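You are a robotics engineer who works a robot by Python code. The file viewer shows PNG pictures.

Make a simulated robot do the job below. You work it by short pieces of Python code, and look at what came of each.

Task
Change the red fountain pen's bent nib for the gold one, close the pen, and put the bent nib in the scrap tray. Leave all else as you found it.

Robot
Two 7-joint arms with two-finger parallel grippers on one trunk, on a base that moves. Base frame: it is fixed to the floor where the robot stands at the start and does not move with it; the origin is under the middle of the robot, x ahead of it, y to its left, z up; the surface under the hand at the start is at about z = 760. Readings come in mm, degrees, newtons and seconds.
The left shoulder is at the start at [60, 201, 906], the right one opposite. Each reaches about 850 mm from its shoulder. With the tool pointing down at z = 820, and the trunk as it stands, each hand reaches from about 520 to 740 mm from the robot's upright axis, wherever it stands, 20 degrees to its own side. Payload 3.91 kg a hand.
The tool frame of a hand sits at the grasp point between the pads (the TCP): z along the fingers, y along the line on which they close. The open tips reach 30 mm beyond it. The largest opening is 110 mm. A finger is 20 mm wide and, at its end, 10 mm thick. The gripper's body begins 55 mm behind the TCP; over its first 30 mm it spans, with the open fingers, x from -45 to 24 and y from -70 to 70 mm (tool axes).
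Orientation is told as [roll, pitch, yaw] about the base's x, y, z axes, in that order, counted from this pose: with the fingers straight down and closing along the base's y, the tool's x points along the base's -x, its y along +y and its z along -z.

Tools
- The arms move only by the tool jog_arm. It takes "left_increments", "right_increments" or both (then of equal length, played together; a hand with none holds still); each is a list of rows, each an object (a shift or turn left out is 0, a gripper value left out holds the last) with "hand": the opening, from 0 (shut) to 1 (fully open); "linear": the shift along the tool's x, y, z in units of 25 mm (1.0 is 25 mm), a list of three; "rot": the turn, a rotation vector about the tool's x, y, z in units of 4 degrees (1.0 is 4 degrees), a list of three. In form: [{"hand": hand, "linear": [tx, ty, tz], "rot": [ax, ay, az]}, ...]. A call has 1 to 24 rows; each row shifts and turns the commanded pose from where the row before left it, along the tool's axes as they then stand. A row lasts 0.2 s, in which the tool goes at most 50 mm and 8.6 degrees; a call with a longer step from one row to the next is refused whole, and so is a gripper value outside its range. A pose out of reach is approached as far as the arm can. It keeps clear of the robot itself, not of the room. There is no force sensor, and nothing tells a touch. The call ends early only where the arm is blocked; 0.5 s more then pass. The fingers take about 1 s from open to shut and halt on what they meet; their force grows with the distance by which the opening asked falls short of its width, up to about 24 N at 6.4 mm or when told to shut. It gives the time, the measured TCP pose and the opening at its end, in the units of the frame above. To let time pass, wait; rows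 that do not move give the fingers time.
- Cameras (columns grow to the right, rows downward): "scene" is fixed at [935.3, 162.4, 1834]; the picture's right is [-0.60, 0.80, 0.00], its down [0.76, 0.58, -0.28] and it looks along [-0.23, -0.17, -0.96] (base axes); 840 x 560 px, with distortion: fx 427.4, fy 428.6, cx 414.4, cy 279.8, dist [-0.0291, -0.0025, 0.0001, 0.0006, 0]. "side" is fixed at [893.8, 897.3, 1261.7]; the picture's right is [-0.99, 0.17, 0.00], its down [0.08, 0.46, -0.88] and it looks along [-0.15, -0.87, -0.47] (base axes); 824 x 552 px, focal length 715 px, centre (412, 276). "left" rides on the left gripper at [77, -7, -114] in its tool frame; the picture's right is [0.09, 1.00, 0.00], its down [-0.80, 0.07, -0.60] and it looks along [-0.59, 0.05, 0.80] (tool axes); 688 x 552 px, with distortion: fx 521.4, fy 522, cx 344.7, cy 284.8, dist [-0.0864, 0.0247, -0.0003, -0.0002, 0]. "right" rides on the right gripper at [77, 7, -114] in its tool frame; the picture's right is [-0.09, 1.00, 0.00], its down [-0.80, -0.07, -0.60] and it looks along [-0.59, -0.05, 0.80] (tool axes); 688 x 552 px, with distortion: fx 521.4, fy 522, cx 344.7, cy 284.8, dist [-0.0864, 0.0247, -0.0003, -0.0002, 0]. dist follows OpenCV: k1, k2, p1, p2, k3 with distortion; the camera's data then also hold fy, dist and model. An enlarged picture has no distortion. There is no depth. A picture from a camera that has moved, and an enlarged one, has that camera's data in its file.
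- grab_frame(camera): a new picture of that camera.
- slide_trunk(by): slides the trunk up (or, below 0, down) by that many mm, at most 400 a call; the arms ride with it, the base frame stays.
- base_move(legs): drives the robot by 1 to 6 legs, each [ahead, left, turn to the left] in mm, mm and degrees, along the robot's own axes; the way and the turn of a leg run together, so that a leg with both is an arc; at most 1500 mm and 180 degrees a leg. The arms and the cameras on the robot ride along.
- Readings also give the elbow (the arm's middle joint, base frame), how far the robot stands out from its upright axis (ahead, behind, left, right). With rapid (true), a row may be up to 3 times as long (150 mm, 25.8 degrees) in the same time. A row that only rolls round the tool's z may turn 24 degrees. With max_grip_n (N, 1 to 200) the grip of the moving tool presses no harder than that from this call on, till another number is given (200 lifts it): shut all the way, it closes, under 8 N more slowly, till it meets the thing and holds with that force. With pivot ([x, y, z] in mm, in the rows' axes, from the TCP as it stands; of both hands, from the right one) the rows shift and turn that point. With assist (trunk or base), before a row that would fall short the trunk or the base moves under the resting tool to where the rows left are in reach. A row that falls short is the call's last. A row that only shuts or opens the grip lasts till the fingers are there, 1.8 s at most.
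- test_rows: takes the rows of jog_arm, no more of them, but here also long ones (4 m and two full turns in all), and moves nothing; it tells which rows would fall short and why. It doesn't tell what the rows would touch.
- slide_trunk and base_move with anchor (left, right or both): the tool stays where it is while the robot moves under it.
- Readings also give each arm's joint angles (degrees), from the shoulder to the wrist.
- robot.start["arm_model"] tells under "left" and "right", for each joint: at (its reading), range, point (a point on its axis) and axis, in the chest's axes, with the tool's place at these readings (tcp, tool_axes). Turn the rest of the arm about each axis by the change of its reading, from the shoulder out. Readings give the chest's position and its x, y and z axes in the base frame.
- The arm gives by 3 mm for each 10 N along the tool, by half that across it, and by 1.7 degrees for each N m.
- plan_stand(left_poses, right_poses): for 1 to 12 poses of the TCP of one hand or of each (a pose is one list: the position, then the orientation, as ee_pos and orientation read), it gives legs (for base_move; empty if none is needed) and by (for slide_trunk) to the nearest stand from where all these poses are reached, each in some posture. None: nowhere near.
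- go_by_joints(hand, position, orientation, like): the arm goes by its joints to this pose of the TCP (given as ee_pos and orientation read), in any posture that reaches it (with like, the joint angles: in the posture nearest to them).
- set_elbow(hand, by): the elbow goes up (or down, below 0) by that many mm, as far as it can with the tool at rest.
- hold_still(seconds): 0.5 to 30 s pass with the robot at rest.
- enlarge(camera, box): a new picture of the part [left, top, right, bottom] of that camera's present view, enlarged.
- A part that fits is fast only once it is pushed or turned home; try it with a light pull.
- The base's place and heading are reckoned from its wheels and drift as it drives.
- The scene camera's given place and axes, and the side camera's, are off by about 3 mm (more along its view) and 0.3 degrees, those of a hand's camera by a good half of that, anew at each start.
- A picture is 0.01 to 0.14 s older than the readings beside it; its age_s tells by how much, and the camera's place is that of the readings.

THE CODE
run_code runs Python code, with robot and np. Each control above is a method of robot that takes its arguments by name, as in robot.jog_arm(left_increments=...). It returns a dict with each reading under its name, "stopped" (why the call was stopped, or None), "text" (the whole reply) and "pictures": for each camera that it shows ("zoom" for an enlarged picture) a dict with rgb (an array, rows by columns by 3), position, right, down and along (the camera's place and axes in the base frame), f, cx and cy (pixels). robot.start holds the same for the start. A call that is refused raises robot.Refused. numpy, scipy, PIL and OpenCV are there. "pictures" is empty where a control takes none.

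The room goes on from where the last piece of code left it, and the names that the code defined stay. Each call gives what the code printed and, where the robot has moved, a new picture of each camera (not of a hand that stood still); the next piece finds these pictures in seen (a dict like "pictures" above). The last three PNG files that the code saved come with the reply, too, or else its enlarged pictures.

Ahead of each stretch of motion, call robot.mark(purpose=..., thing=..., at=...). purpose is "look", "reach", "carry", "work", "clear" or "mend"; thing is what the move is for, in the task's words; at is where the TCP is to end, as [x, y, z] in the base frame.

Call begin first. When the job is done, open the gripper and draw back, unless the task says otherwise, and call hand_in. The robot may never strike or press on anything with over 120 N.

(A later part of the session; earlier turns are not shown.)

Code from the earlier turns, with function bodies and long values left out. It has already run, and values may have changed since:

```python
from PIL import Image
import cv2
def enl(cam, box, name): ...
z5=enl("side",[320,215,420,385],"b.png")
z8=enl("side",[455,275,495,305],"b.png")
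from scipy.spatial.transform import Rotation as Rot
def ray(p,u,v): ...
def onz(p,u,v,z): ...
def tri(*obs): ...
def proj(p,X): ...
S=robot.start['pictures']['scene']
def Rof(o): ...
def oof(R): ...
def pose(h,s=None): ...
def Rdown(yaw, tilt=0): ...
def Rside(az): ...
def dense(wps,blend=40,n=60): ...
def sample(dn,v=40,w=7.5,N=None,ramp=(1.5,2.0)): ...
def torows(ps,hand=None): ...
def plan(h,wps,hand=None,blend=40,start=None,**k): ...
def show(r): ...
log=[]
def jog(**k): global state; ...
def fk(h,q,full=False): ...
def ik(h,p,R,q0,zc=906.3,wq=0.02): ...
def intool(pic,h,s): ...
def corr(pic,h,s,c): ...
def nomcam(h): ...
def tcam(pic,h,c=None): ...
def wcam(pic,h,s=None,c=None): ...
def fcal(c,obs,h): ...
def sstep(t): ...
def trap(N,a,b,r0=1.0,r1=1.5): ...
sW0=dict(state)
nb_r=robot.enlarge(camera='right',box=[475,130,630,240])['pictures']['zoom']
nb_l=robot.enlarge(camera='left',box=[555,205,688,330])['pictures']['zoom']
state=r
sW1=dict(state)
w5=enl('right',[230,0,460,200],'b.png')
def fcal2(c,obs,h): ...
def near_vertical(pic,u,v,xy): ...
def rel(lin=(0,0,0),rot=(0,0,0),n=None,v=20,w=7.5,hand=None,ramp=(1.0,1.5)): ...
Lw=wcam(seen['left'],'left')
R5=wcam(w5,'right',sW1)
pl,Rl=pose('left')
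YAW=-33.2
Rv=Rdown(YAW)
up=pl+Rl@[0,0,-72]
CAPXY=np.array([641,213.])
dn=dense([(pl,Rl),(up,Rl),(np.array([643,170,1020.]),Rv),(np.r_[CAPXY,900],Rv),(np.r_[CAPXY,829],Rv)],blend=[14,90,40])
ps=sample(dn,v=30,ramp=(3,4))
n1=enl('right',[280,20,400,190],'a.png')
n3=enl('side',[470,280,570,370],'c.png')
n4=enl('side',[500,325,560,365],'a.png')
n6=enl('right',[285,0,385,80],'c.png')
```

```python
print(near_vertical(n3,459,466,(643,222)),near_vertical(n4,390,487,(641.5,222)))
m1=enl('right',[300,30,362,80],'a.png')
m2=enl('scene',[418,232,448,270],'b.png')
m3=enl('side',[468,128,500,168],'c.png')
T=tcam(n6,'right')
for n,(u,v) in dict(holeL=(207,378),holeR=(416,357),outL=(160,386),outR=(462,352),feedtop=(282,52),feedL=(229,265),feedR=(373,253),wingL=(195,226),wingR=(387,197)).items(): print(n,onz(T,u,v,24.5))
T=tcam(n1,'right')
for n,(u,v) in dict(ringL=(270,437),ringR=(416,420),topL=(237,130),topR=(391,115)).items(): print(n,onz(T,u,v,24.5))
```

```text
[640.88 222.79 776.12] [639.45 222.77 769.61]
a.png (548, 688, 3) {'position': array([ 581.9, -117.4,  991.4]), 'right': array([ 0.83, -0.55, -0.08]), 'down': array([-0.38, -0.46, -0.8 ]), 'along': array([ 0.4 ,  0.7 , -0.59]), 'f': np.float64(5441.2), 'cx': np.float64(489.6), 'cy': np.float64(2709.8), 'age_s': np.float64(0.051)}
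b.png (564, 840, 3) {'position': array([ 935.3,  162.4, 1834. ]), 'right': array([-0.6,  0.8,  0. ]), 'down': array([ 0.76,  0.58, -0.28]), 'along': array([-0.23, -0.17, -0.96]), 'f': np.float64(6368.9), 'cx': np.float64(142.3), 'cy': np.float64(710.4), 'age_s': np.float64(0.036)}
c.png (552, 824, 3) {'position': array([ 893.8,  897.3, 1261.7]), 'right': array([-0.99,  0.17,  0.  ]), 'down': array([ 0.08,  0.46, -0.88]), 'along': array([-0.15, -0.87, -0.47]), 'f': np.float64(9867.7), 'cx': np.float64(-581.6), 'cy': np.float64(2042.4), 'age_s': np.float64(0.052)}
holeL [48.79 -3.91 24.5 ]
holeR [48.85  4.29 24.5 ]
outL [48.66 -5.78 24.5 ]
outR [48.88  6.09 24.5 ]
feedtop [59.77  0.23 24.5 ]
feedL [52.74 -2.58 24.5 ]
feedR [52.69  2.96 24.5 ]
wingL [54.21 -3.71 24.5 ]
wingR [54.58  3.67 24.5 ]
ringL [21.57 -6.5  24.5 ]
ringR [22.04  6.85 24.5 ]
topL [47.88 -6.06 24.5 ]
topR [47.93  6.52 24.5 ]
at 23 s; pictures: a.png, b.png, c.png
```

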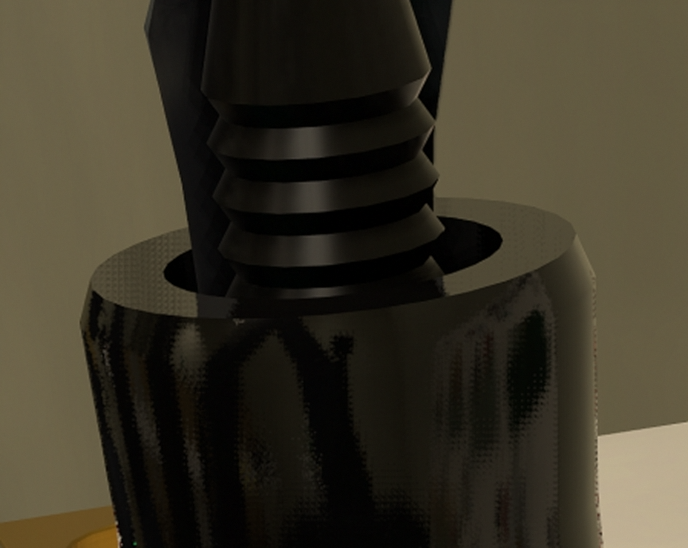

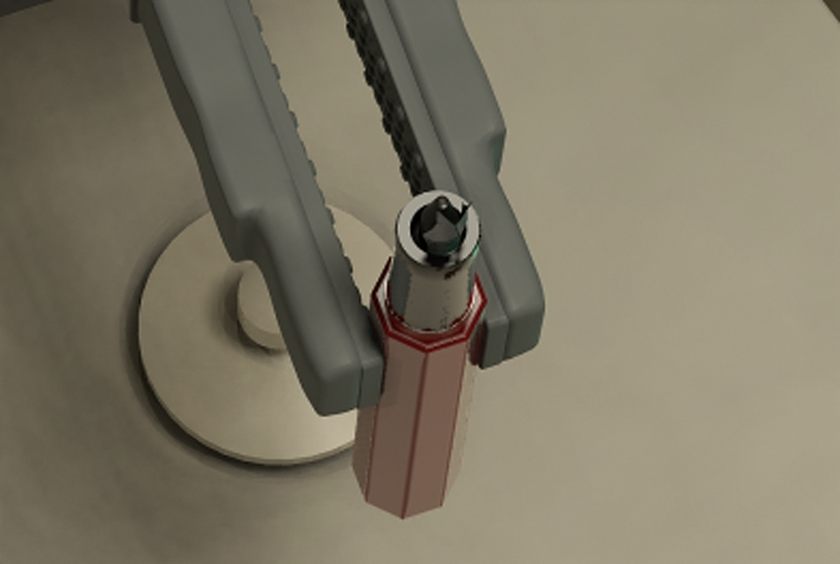

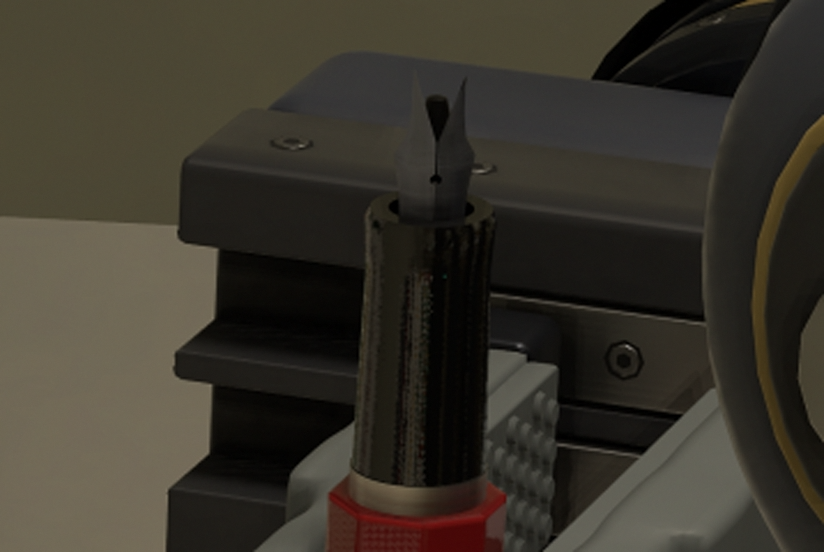

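```python
CAP_DOWN=pose('left');CAP_DOWN_CMD=np.array([641.6,213.0,821.4])
robot.mark(purpose="clear",thing="pen's cap",at=[641.6,213,870])
r=jog(left_increments=[dict(hand=0.28)])
robot.mark(purpose="reach",thing="pen's black grip section, which holds the bent nib",at=[651,2,975])
dn=dense([(CAP_DOWN_CMD,Rv),(np.array([641.6,213,905.]),Rv),(np.array([648,75,1040.]),Rv),(np.array([651,1.8,1035.]),Rv),(np.array([651,1.8,1020.]),Rv)],blend=[45,50,10])
ps=sample(dn,v=32,ramp=(3,3));print(len(ps)-1,[p.round(0).tolist() for p,_ in ps])
r=jog(left_increments=torows(ps))
o1=enl('left',[300,110,410,230],'a.png')
o2=enl('right',[280,0,400,100],'b.png')
o3=enl('side',[500,300,560,365],'c.png')
```

```text
left [643.3, 214.6, 819.6] [-0.1, 0.0, -33.3] w 30.5 j [-31.6, 20.9, -7.7, 119.0, -20.1, 50.3, 23.7] elb [510.8, 420.3, 1226.1]
right [639.2, -18.5, 915.2] [65.5, 89.9, -58.0] w 15.3 j [17.2, 25.8, -2.6, 118.8, 76.3, 77.2, 30.7] elb [358.2, -159.5, 1175.9]
t 23.5 stopped None base [278.3, 231.3, -18.2] chest [277.1, 230.5, 905.2]
15 [[642.0, 213.0, 821.0], [642.0, 213.0, 826.0], [642.0, 213.0, 841.0], [642.0, 213.0, 865.0], [642.0, 208.0, 894.0], [642.0, 195.0, 920.0], [643.0, 175.0, 942.0], [644.0, 154.0, 963.0], [645.0, 133.0, 983.0], [646.0, 112.0, 1004.0], [647.0, 90.0, 1022.0], [648.0, 63.0, 1035.0], [650.0, 34.0, 1037.0], [651.0, 10.0, 1035.0], [651.0, 2.0, 1025.0], [651.0, 2.0, 1020.0]]
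left [651.7, 5.1, 1019.3] [-0.1, 0.0, -33.4] w 30.5 j [-46.3, 41.7, 0.5, 58.2, -13.9, 94.7, 32.6] elb [525.2, 289.2, 1197.6]
right [639.0, -18.9, 915.2] [74.1, 89.8, -49.4] w 15.3 j [17.2, 25.8, -2.6, 118.9, 76.3, 77.2, 30.6] elb [358.2, -159.5, 1175.9]
t 27.5 stopped None base [278.3, 231.3, -18.2] chest [277.1, 230.0, 905.3]
a.png (548, 688, 3) {'position': array([ 583.5,   42.1, 1133.1]), 'right': array([ 0.47,  0.88, -0.  ]), 'down': array([ 0.71, -0.38,  0.59]), 'along': array([ 0.52, -0.28, -0.8 ]), 'f': np.float64(2348.3), 'cx': np.float64(296.9), 'cy': np.float64(794.5), 'age_s': np.float64(0.055)}
b.png (548, 688, 3) {'position': array([ 581.9, -117.9,  991.2]), 'right': array([ 0.83, -0.55, -0.09]), 'down': array([-0.38, -0.46, -0.8 ]), 'along': array([ 0.4 ,  0.7 , -0.59]), 'f': np.float64(2711.5), 'cx': np.float64(368.9), 'cy': np.float64(1517.5), 'age_s': np.float64(0.041)}
c.png (552, 824, 3) {'position': array([ 893.8,  897.3, 1261.7]), 'right': array([-0.99,  0.17,  0.  ]), 'down': array([ 0.08,  0.46, -0.88]), 'along': array([-0.15, -0.87, -0.47]), 'f': np.float64(6072.4), 'cx': np.float64(-590.1), 'cy': np.float64(-203.8), 'age_s': np.float64(0.042)}
at 28 s; pictures: scene, right, left, side, a.png, b.png, c.png
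```

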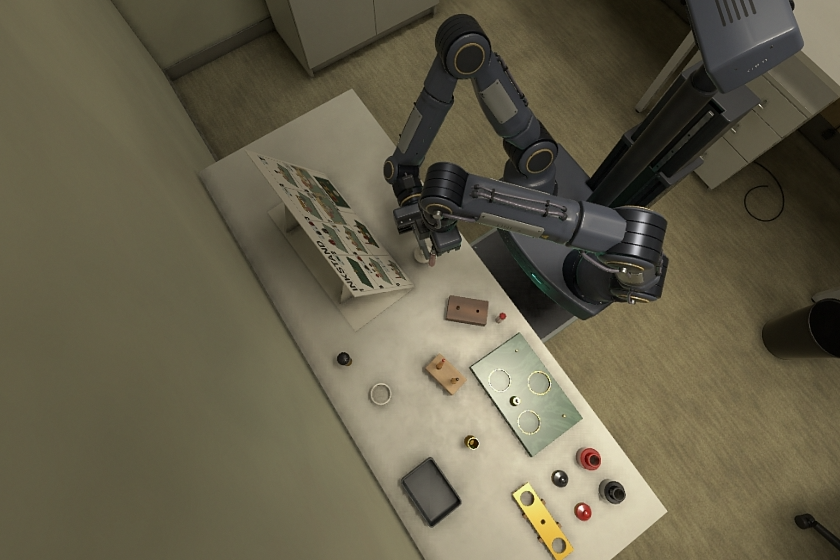

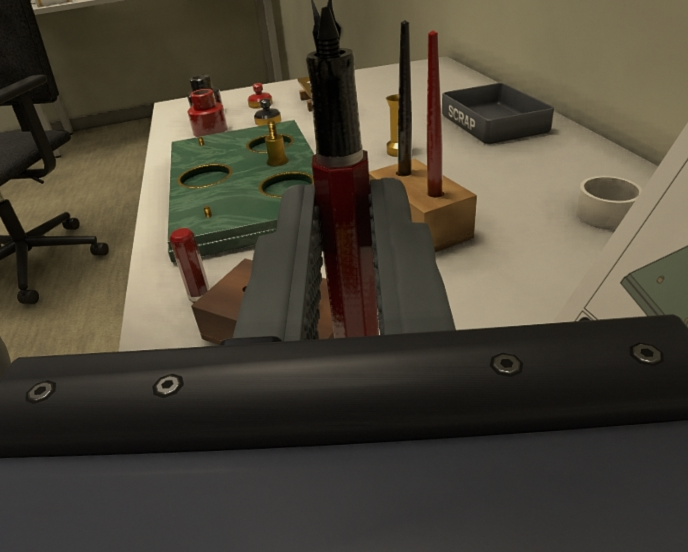

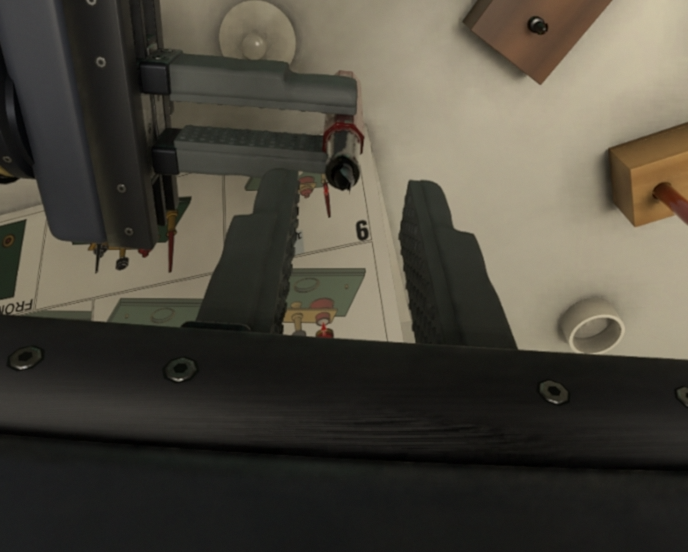

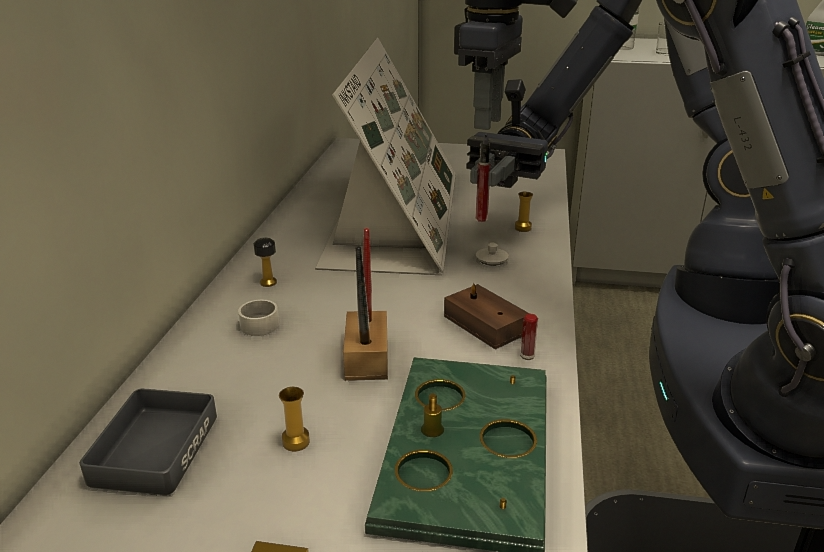

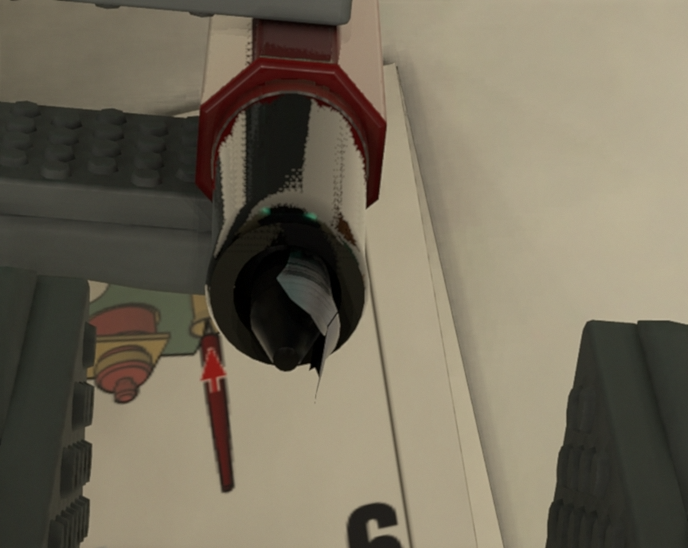

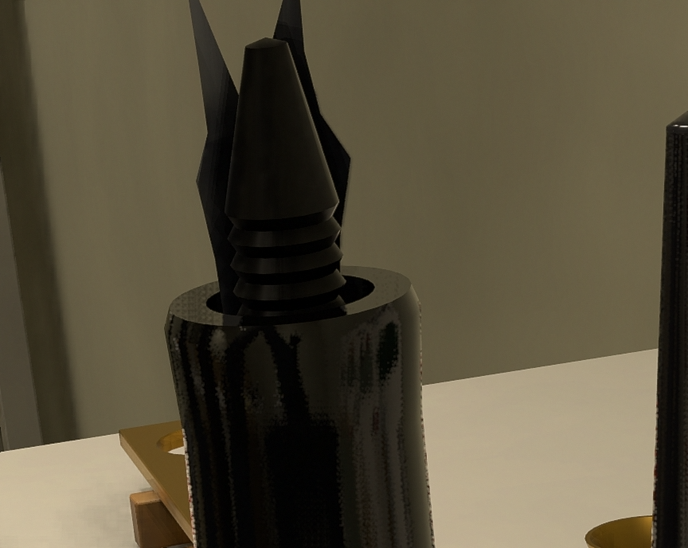

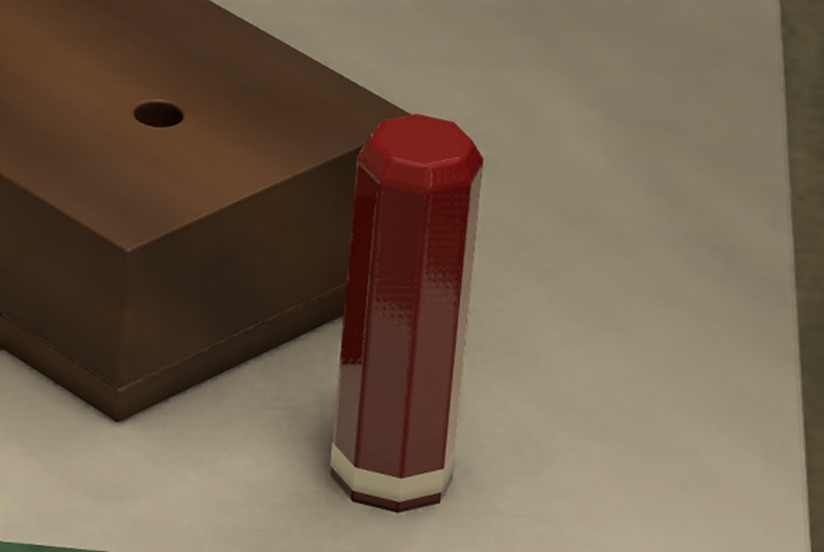

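```python
cmdL=(np.array([651,1.8,1020.]),Rv.copy())
T=tcam(o1,'left')
for z in(54.5,55.5,56.5): print(z,onz(T,287,294,z),onz(T,208,290,z),onz(T,365,297,z),onz(T,234,290,z),onz(T,341,297,z))
print('barrel top near face',[onz(T,u,v,84) for u,v in((256,58),(336,64))])
print('tines',onz(T,316,402,41),onz(T,331,340,41))
# gold nib dimensions
Wr=wcam(nb_r,'right',sW0);xy=(680.7,108.2)
for n,(u,v) in dict(tip=(468,133),feedtop=(466,150),ribtop=(455,196),colTopL=(425,222),colTopR=(473,224),colBotL=(420,248),colBotR=(471,250),wingL=(440,178),wingR=(479,184)).items(): print(n,near_vertical(Wr,u,v,xy))
for n,(u,v) in dict(tip=(400,146),feedtop=(407,184),colTopL=(339,340),colTopR=(451,342),colBotL=(337,398),colBotR=(448,402),wingL=(349,246),wingR=(425,264)).items(): print(n,near_vertical(z8,u,v,(682,108)))
```

```text
54.5 [-1.24 -2.67 54.5 ] [-1.43 -8.7  54.5 ] [-0.97  3.29 54.5 ] [-1.26 -6.73 54.5 ] [-1.13  1.46 54.5 ]
55.5 [-1.69 -2.64 55.5 ] [-1.89 -8.71 55.5 ] [-1.42  3.35 55.5 ] [-1.72 -6.72 55.5 ] [-1.58  1.52 55.5 ]
56.5 [-2.15 -2.61 56.5 ] [-2.34 -8.71 56.5 ] [-1.88  3.42 56.5 ] [-2.17 -6.71 56.5 ] [-2.04  1.58 56.5 ]
barrel top near face [array([ 6.47, -6.07, 84.  ]), array([ 6.54,  0.71, 84.  ])]
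tines [-3.29 -0.34 41.  ] [ 1.66  0.28 41.  ]
tip [680.71 108.19 813.88]
feedtop [680.91 108.03 810.44]
ribtop [680.65 108.24 800.87]
colTopL [677.13 111.04 794.92]
colTopR [683.92 105.53 795.42]
colBotL [677.13 111.04 789.31]
colBotR [684.38 105.14 789.92]
wingL [678.06 110.31 804.32]
wingR [683.62 105.79 803.78]
tip [679.8  108.6  818.87]
feedtop [679.12 108.78 815.4 ]
colTopL [683.88 107.5  800.6 ]
colTopR [675.1  109.92 800.94]
colBotL [683.83 107.51 795.14]
colBotR [675.1  109.92 795.29]
wingL [683.42 107.62 809.41]
wingR [677.42 109.26 808.08]
at 28 s; pictures: none, as the robot has not moved
```

```python
def doL(rows,**k):
    global cmdL
    p,R=cmdL
    for r_ in rows:
        p=p+R@np.array(r_.get('linear',[0,0,0]))*25;R=R@Rot.from_rotvec(np.radians(np.array(r_.get('rot',[0,0,0]))*4)).as_matrix()
    r=robot.jog_arm(left_increments=rows,**k)
    global state
    state=r;log.append(r);cmdL=(p,R)
    print('L',r['left_ee_pos'],r['left_orientation'],'w',r['left_gripper_width'],'j',r['left_joint angles'],'| cmd',p.round(1),oof(R).round(1),'| R',r['right_ee_pos'],r['right_gripper_width'],'t',r['clock'],'stopped',r['stopped'])
    return r
def planL(wps,hand=None,blend=40,**k): return plan('left',wps,hand=hand,blend=blend,start=cmdL,**k)
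p,R=cmdL
rows=planL([(p+R@[-1.7,-2.65,14],R),(p+R@[-1.7,-2.65,46],R)],blend=8,v=16)
r=doL(rows)
q1=enl('left',[280,130,420,290],'a.png')
q2=enl('right',[260,20,420,190],'b.png')
```

```text
L [652.4, 0.2, 973.0] [-0.1, 0.0, -33.4] w 30.5 j [-45.4, 42.5, 0.3, 65.2, -14.1, 86.9, 33.5] | cmd [651.   -1.3 974. ] [  0.    0.  -33.2] | R [639.0, -19.0, 915.2] 15.3 t 28.9 stopped None
a.png (548, 688, 3) {'position': array([ 584. ,   37.3, 1087. ]), 'right': array([ 0.47,  0.88, -0.  ]), 'down': array([ 0.71, -0.38,  0.59]), 'along': array([ 0.52, -0.28, -0.8 ]), 'f': np.float64(1772.1), 'cx': np.float64(325.7), 'cy': np.float64(530.1), 'age_s': np.float64(0.052)}
b.png (548, 688, 3) {'position': array([ 581.8, -117.9,  991.2]), 'right': array([ 0.83, -0.55, -0.08]), 'down': array([-0.38, -0.46, -0.8 ]), 'along': array([ 0.4 ,  0.7 , -0.59]), 'f': np.float64(1625.6), 'cx': np.float64(358.9), 'cy': np.float64(843.8), 'age_s': np.float64(0.038)}
at 29 s; pictures: scene, left, side, a.png, b.png
```

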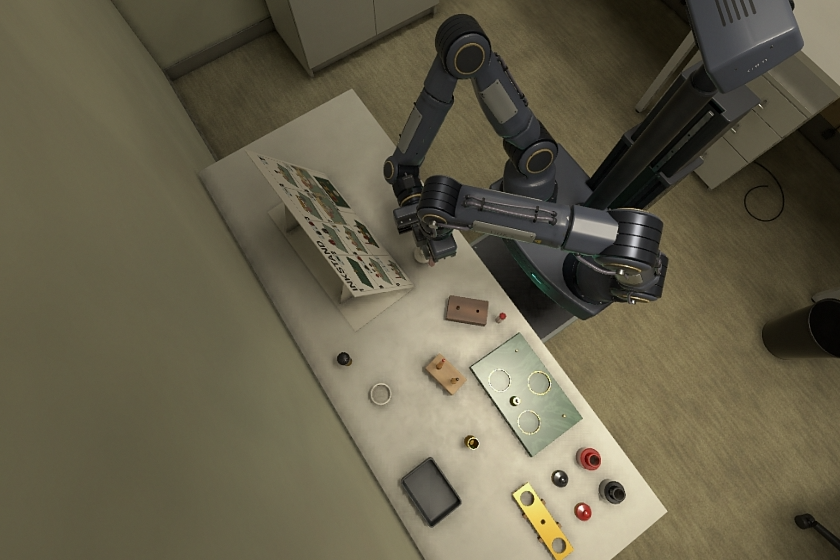

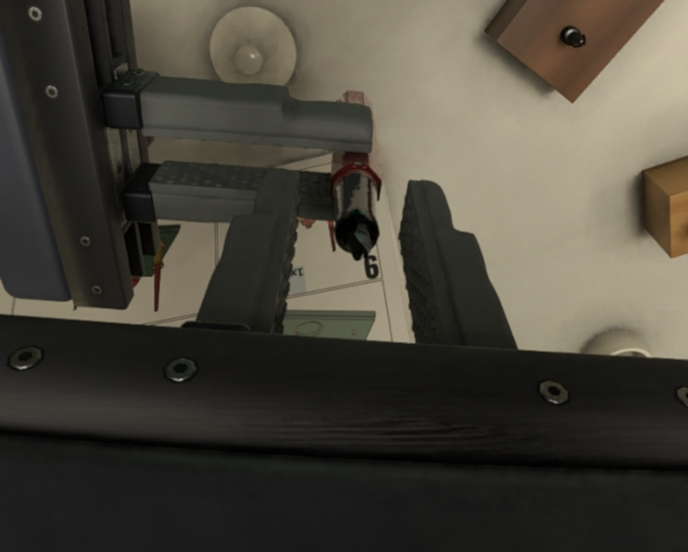

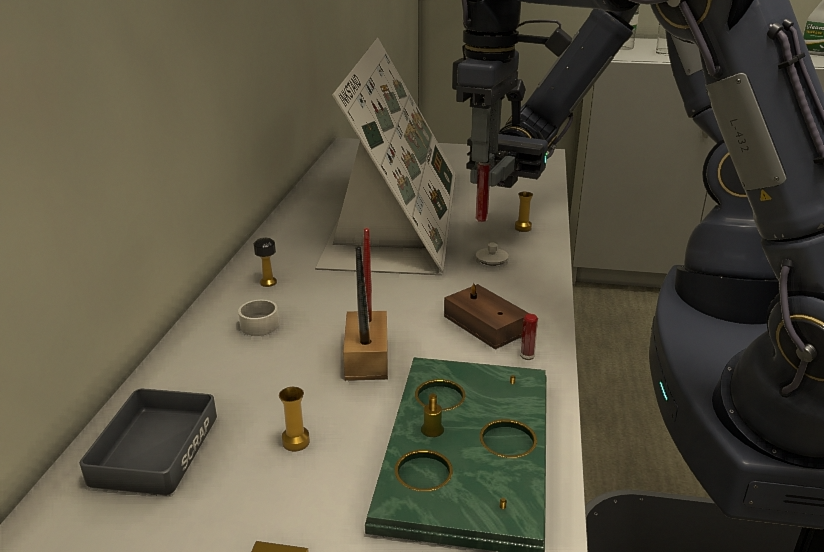

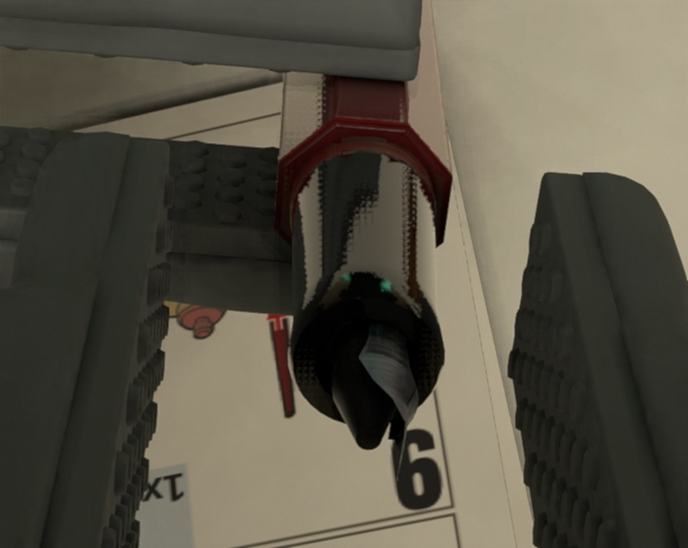

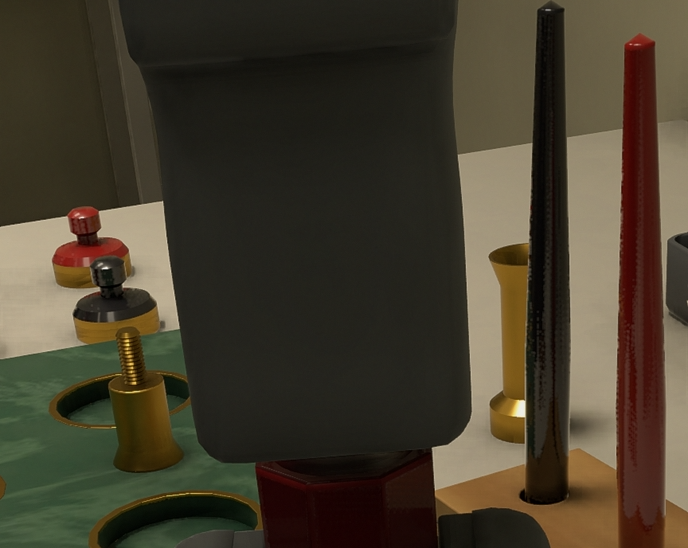

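```python
T=tcam(q1,'left')
for z in(8.5,9.5): print(z,onz(T,366,360,z),onz(T,289,352,z),onz(T,444,364,z))
print('barrel top near face',[onz(T,u,v,37.5) for u,v in((334,118),(408,123))])
T=tcam(q2,'right')
print('left finger edges',[onz(T,u,v,2.5) for u,v in((196,420),(470,410),(165,150),(459,150),(330,457))])
```

```text
8.5 [2.37 1.01 8.5 ] [ 2.58 -5.12  8.5 ] [2.54 7.21 8.5 ]
9.5 [1.78 1.09 9.5 ] [ 1.98 -5.09  9.5 ] [1.95 7.34 9.5 ]
barrel top near face [array([ 9.91, -2.12, 37.5 ]), array([10.01,  4.55, 37.5 ])]
left finger edges [array([32.36, -9.94,  2.5 ]), array([31.34, 10.97,  2.5 ]), array([51.89, -9.24,  2.5 ]), array([50.13, 11.07,  2.5 ]), array([28.5 , -0.03,  2.5 ])]
at 29 s; pictures: none, as the robot has not moved
```

```python
r=doL([dict(linear=[1.0/25,0.9/25,0]),dict(hand=0.0)])
q3=enl('left',[280,130,420,290],'a.png');sq3=dict(state)
SEC_ON=(cmdL[0].copy(),cmdL[1].copy())
robot.mark(purpose="work",thing="take the grip section off the pen",at=list(cmdL[0]+[0,0,5]))
r=doL(rel((0,0,-5),n=4))
q4=enl('left',[280,130,420,290],'b.png')
q5=enl('right',[260,90,420,220],'c.png')
```

```text
L [651.2, 2.7, 974.0] [0.0, 0.0, -33.4] w 12.1 j [-45.4, 42.2, 0.3, 65.8, -14.1, 86.7, 33.5] | cmd [650.6  -0.  974. ] [  0.    0.  -33.2] | R [638.9, -19.1, 915.2] 15.3 t 30.0 stopped None
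a.png (548, 688, 3) {'position': array([ 583.1,   37.6, 1086.1]), 'right': array([0.47, 0.88, 0.  ]), 'down': array([ 0.71, -0.38,  0.59]), 'along': array([ 0.52, -0.28, -0.81]), 'f': np.float64(1772.1), 'cx': np.float64(325.7), 'cy': np.float64(530.1), 'age_s': np.float64(0.05)}
L [651.6, 2.4, 975.1] [0.1, 0.1, -33.2] w 12.1 j [-45.6, 42.3, 0.3, 65.2, -14.2, 87.4, 33.6] | cmd [650.6  -0.  979. ] [  0.    0.  -33.2] | R [639.2, -18.9, 917.4] 15.3 t 31.2 stopped None
b.png (548, 688, 3) {'position': array([ 582.5,   36.7, 1089.3]), 'right': array([0.47, 0.88, 0.  ]), 'down': array([ 0.71, -0.38,  0.59]), 'along': array([ 0.52, -0.28, -0.81]), 'f': np.float64(1772.1), 'cx': np.float64(325.7), 'cy': np.float64(530.1), 'age_s': np.float64(0.048)}
c.png (548, 688, 3) {'position': array([ 580.8, -116.9,  992.8]), 'right': array([ 0.83, -0.55, -0.09]), 'down': array([-0.38, -0.45, -0.81]), 'along': array([ 0.4 ,  0.7 , -0.59]), 'f': np.float64(2157.6), 'cx': np.float64(363.6), 'cy': np.float64(816.0), 'age_s': np.float64(0.034)}
at 31 s; pictures: scene, right, left, side, a.png, b.png, c.png
```

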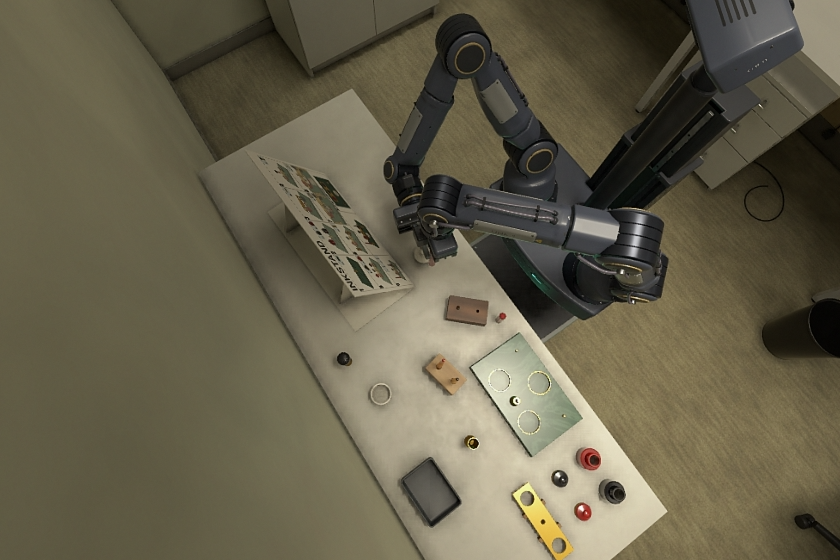

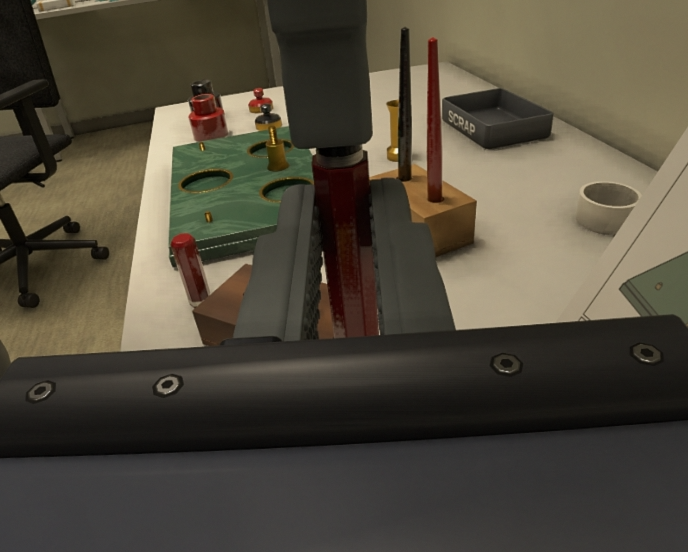

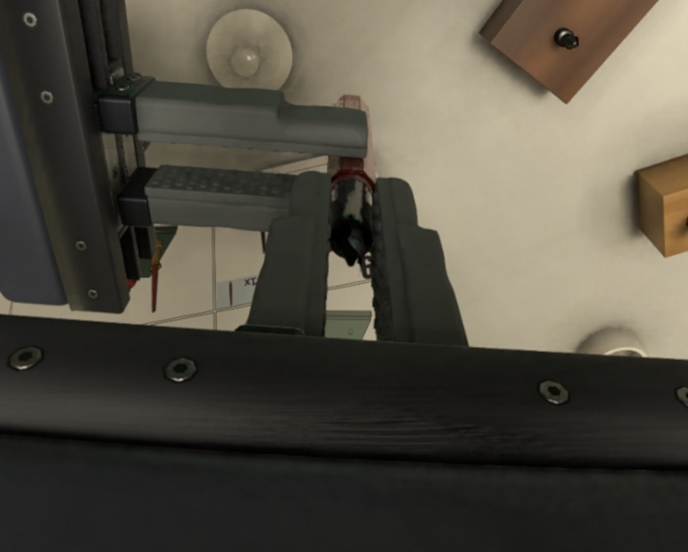

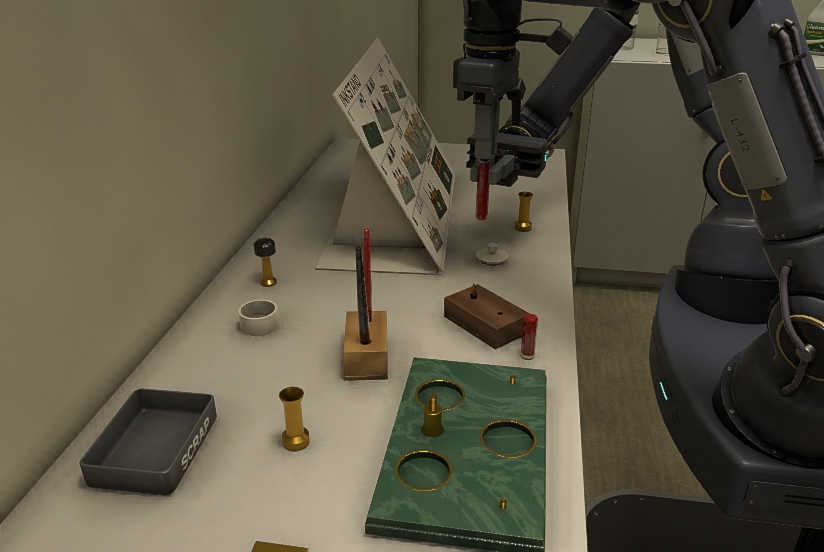

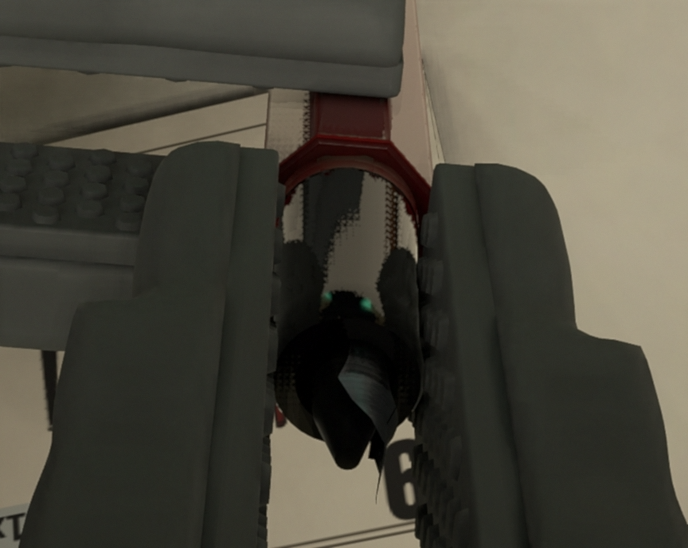

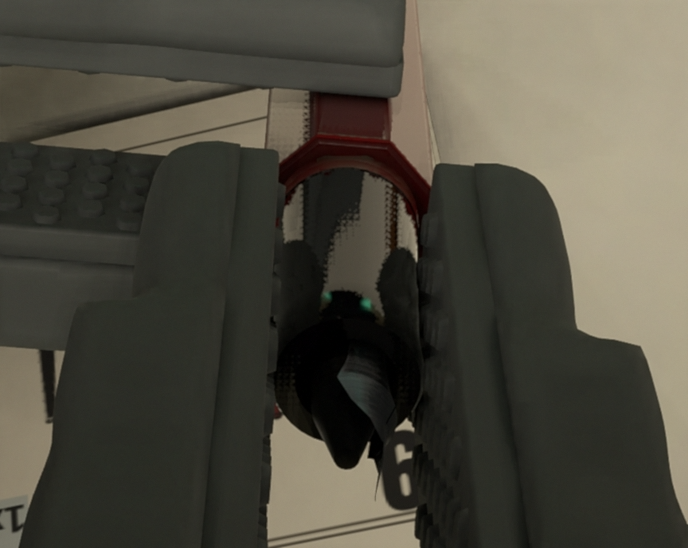

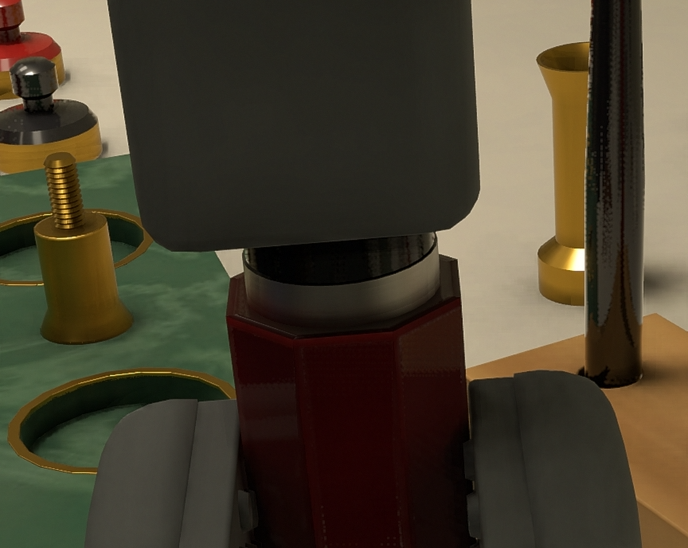

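```python
print(onz(tcam(q3,'left'),347,381,9.5)); print(log[-1]['text'])
robot.mark(purpose="work",thing="unscrew the pen's grip section",at=list(cmdL[0]-[0,0,4]))
rows=[dict(linear=[0,0,2.2/25]),dict(linear=[0,0,2.2/25])]+rel((0,0,-0.5),(0,0,-125),w=16,ramp=(2,2))
print(len(rows))
r=doL(rows)
q6=enl('left',[280,130,420,290],'a.png')
q7=enl('right',[260,90,420,220],'b.png')
q8=enl('side',[460,120,510,180],'c.png')
```

```text
[-0.31 -0.24  9.5 ]
clock: 31.2
left_ee_pos: [651.6, 2.4, 975.1]
left_orientation: [0.1, 0.1, -33.2]
left_gripper_width: 12.1
left_joint angles: [-45.6, 42.3, 0.3, 65.2, -14.2, 87.4, 33.6]
left_elbow: [526.6, 289.9, 1196.6]
right_ee_pos: [639.2, -18.9, 917.4]
right_orientation: [154.1, 89.7, 30.7]
right_gripper_width: 15.3
right_joint angles: [17.2, 25.6, -2.5, 118.9, 76.5, 77.5, 30.8]
right_elbow: [354.9, -159.9, 1177.1]
left joints allow a turn about the tool's z of: [220.0, -180.0]
trunk travel left (down, up): [-350.0, 240.0]
robot x, y, heading: [278.3, 231.3, -18.2]
stands out: [481.0, 287.0, 298.0, 414.0]
chest position: [277.1, 230.0, 905.3]
chest axes: [[0.9483, -0.3175, -0.0018], [0.3175, 0.9483, 0.001], [0.0014, -0.0015, 1.0]]
12
L [651.2, 1.6, 973.8] [-0.3, 0.2, 92.1] w 12.0 j [-60.1, 44.5, -27.1, 65.8, 2.8, 85.3, 147.9] | cmd [650.6  -0.  975.1] [ 0.   0.  91.8] | R [637.8, -19.2, 915.9] 15.3 t 34.0 stopped None
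a.png (548, 688, 3) {'position': array([ 660.3,  -75.7, 1087.1]), 'right': array([-0.99, -0.12, -0.01]), 'down': array([-0.1 ,  0.8 ,  0.59]), 'along': array([-0.07,  0.59, -0.81]), 'f': np.float64(1772.1), 'cx': np.float64(325.7), 'cy': np.float64(530.1), 'age_s': np.float64(0.042)}
b.png (548, 688, 3) {'position': array([ 580. , -118.3,  991. ]), 'right': array([ 0.83, -0.54, -0.08]), 'down': array([-0.38, -0.46, -0.8 ]), 'along': array([ 0.4 ,  0.7 , -0.59]), 'f': np.float64(2157.6), 'cx': np.float64(363.6), 'cy': np.float64(816.0), 'age_s': np.float64(0.028)}
c.png (552, 824, 3) {'position': array([ 893.8,  897.3, 1261.7]), 'right': array([-0.99,  0.17,  0.  ]), 'down': array([ 0.08,  0.46, -0.88]), 'along': array([-0.15, -0.87, -0.47]), 'f': np.float64(6578.4), 'cx': np.float64(-259.6), 'cy': np.float64(1435.2), 'age_s': np.float64(0.029)}
at 34 s; pictures: scene, right, left, side, a.png, b.png, c.png
```

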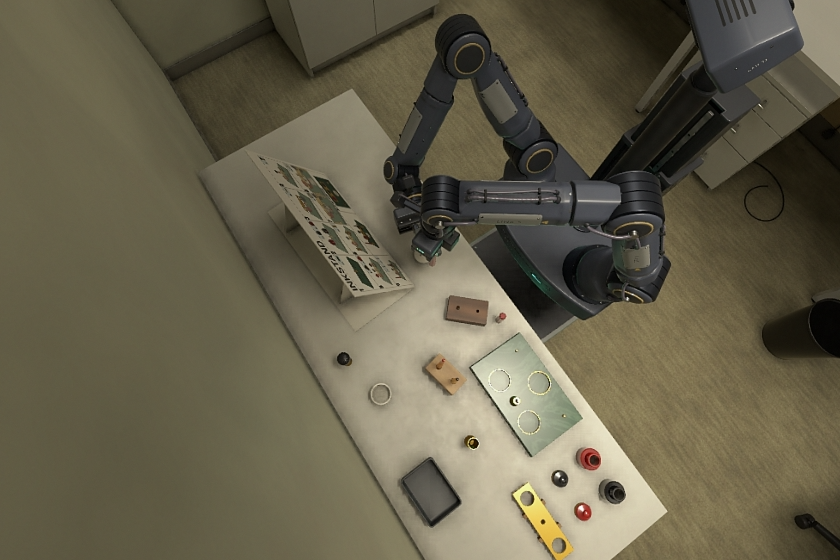

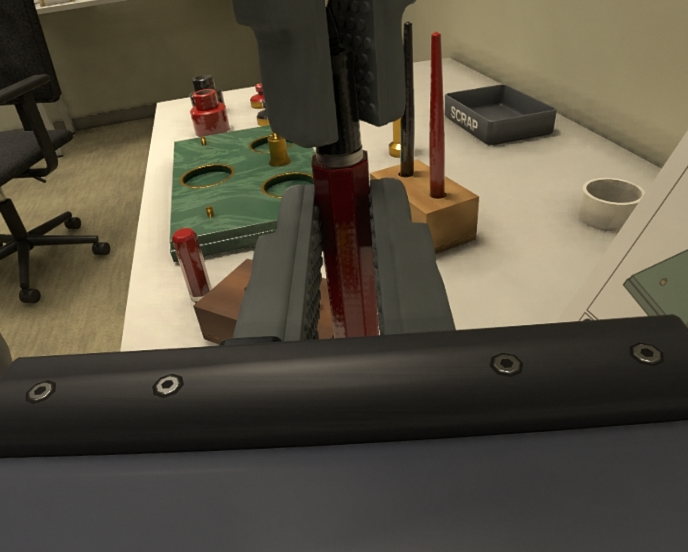

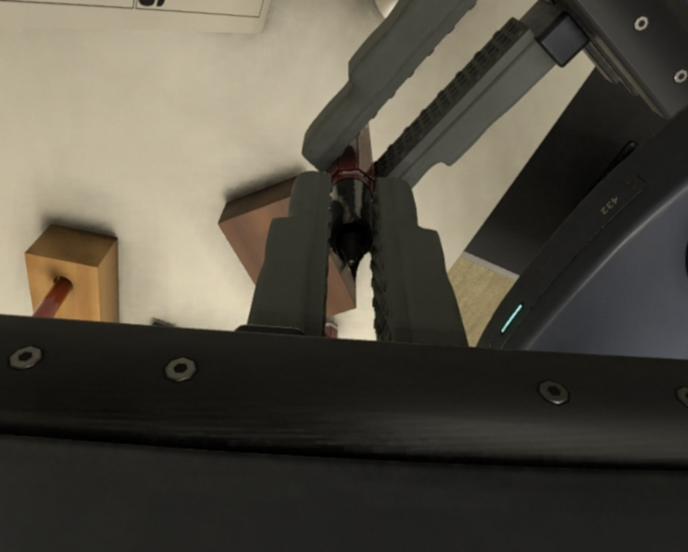

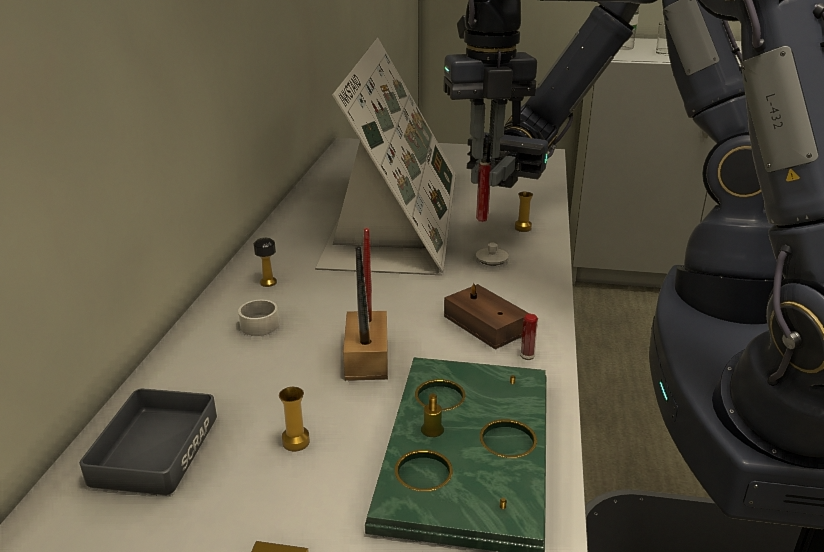

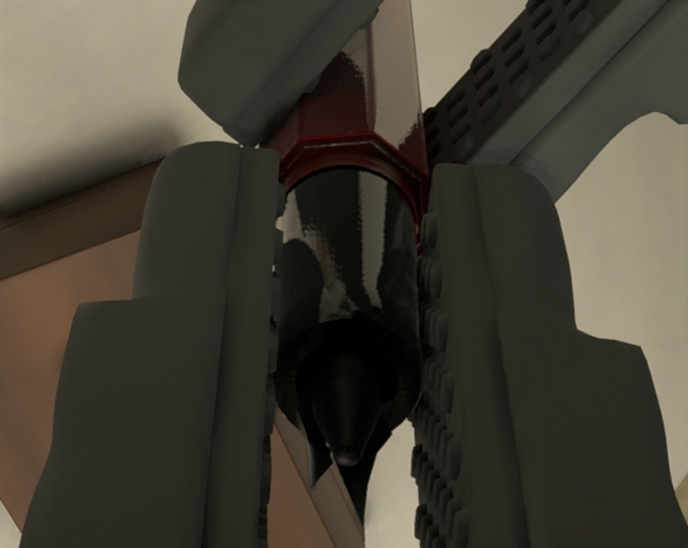

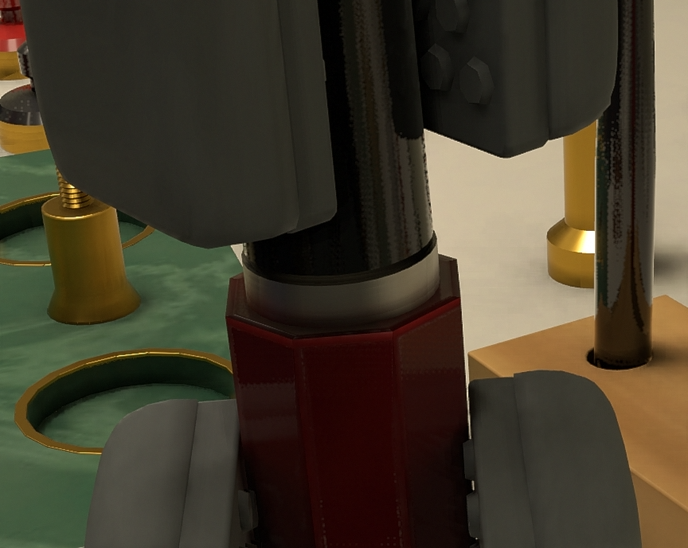

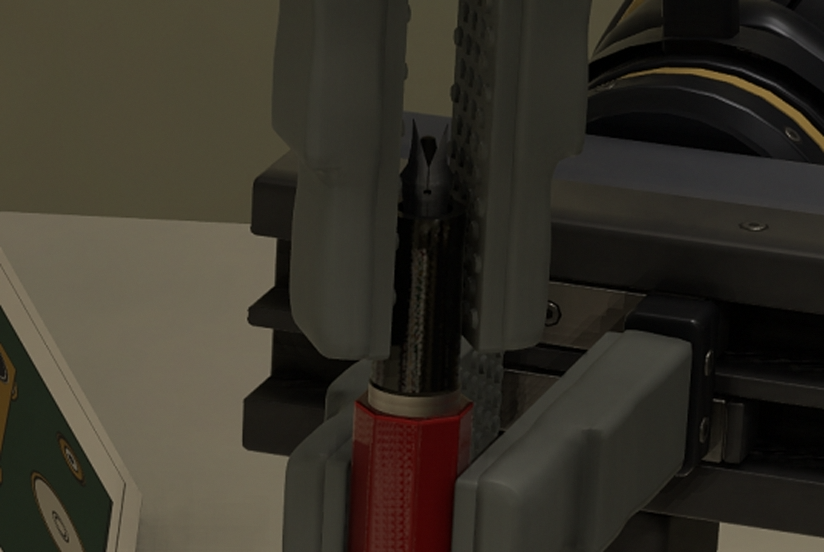

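```python
u1=enl('right',[305,125,375,181],'a.png')
def gam(pic,name,g=0.55,box=None,scale=1):
    im=(255*(pic['rgb']/255.)**g).astype(np.uint8)
    if box: im=im[box[1]:box[3],box[0]:box[2]]
    if scale!=1: im=cv2.resize(im,None,fx=scale,fy=scale,interpolation=cv2.INTER_CUBIC)
    if name: Image.fromarray(im).save(name)
    return im
gam(u1,'a.png')
Image.fromarray(np.vstack([gam(q5,None,box=(210,210,480,350),scale=3),gam(q7,None,box=(210,210,480,350),scale=3)])).save('b.png')
print(log[-1]['text'])
```

```text
a.png (548, 688, 3) {'position': array([ 580. , -118.3,  991. ]), 'right': array([ 0.83, -0.54, -0.08]), 'down': array([-0.38, -0.46, -0.8 ]), 'along': array([ 0.4 ,  0.7 , -0.59]), 'f': np.float64(5020.0), 'cx': np.float64(389.3), 'cy': np.float64(1549.3), 'age_s': np.float64(0.028)}
clock: 34.0
left_ee_pos: [651.2, 1.6, 973.8]
left_orientation: [-0.3, 0.2, 92.1]
left_gripper_width: 12.0
left_joint angles: [-60.1, 44.5, -27.1, 65.8, 2.8, 85.3, 147.9]
left_elbow: [473.3, 263.1, 1204.9]
right_ee_pos: [637.8, -19.2, 915.9]
right_orientation: [97.1, 89.7, -26.0]
right_gripper_width: 15.3
right_joint angles: [17.2, 25.8, -2.5, 118.9, 76.1, 77.4, 30.5]
right_elbow: [356.2, -163.5, 1175.5]
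left joints allow a turn about the tool's z of: [350.0, -50.0]
trunk travel left (down, up): [-350.0, 240.0]
robot x, y, heading: [278.3, 231.3, -18.2]
stands out: [489.0, 287.0, 295.0, 414.0]
chest position: [277.0, 229.9, 905.3]
chest axes: [[0.9483, -0.3175, -0.0017], [0.3175, 0.9483, 0.0011], [0.0013, -0.0016, 1.0]]
at 34 s; pictures: a.png, b.png
```

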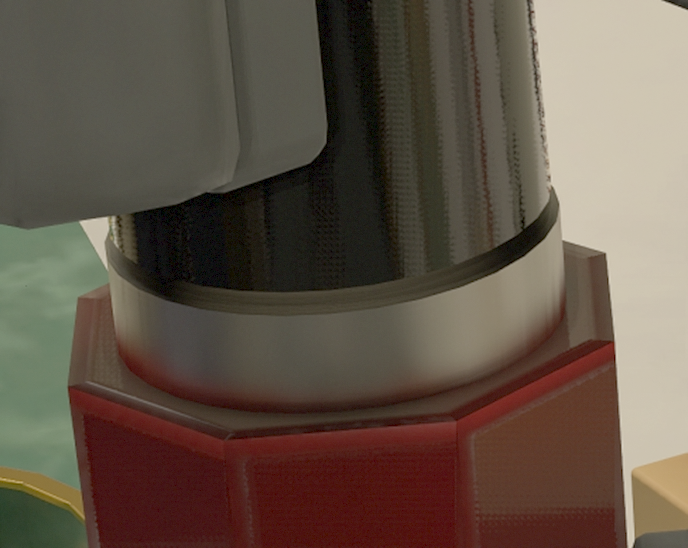

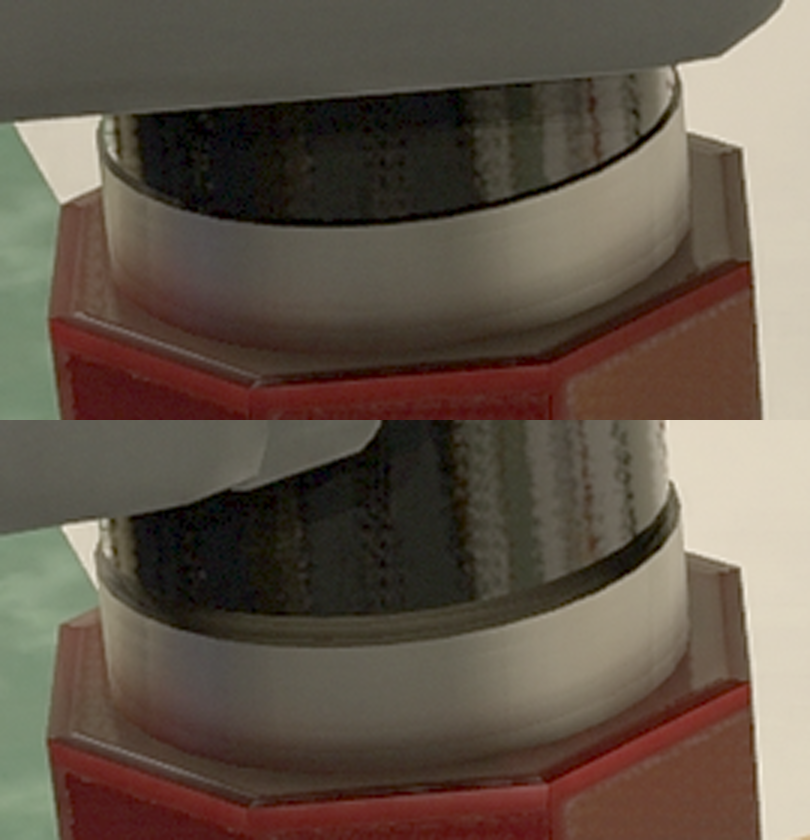

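```python
def roll(deg,dz=0,w=21,hand=None): return rel((0,0,dz),(0,0,deg),w=w,hand=hand) if abs(deg)<170 else [dict(linear=[0,0,dz*f/25],rot=[0,0,deg*f/4],**({} if hand is None else dict(hand=hand))) for f in np.diff(trap(int(np.ceil(abs(deg)/w+1.5)),0,int(np.ceil(abs(deg)/w+1.5)),1.5,1.5))]
rows=[dict(hand=0.22)]+roll(305)
print(len(rows),max(abs(r_.get('rot',[0,0,0])[2])*4 for r_ in rows))
print(robot.test_rows(left_increments=rows)['text'])
r=doL(rows)
v1=enl('left',[280,130,420,290],'a.png')
v2=enl('right',[260,60,420,190],'b.png')
print(r['text'])
```

```text
18 19.677419354838726
every row is in reach
L [651.7, 1.9, 975.1] [0.0, 0.0, 146.5] w 24.0 j [-27.0, 46.5, 36.4, 65.5, -36.1, 93.2, -133.2] | cmd [650.6  -0.  975.1] [  0.    0.  146.8] | R [638.9, -19.5, 914.6] 15.3 t 38.7 stopped None
a.png (548, 688, 3) {'position': array([ 718.8,  -35.2, 1087.6]), 'right': array([-0.48, -0.88,  0.  ]), 'down': array([-0.7 ,  0.39,  0.6 ]), 'along': array([-0.52,  0.28, -0.8 ]), 'f': np.float64(1772.1), 'cx': np.float64(325.7), 'cy': np.float64(530.1), 'age_s': np.float64(0.033)}
b.png (548, 688, 3) {'position': array([ 581.8, -118.1,  990.6]), 'right': array([ 0.83, -0.55, -0.08]), 'down': array([-0.38, -0.46, -0.8 ]), 'along': array([ 0.4 ,  0.7 , -0.59]), 'f': np.float64(2139.2), 'cx': np.float64(363.4), 'cy': np.float64(937.3), 'age_s': np.float64(0.052)}
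clock: 38.7
left_ee_pos: [651.7, 1.9, 975.1]
left_orientation: [0.0, 0.0, 146.5]
left_gripper_width: 24.0
left_joint angles: [-27.0, 46.5, 36.4, 65.5, -36.1, 93.2, -133.2]
left_elbow: [596.8, 312.6, 1161.6]
right_ee_pos: [638.9, -19.5, 914.6]
right_orientation: [73.2, 89.7, -50.2]
right_gripper_width: 15.3
right_joint angles: [17.2, 25.7, -2.6, 118.9, 76.3, 77.2, 30.6]
right_elbow: [354.3, -162.2, 1176.2]
left joints allow a turn about the tool's z of: [40.0, -360.0]
trunk travel left (down, up): [-350.0, 240.0]
robot x, y, heading: [278.3, 231.3, -18.2]
stands out: [530.0, 287.0, 294.0, 414.0]
chest position: [277.2, 230.0, 905.3]
chest axes: [[0.9483, -0.3175, -0.0019], [0.3175, 0.9483, 0.0009], [0.0015, -0.0015, 1.0]]
at 39 s; pictures: scene, right, left, side, a.png, b.png
```

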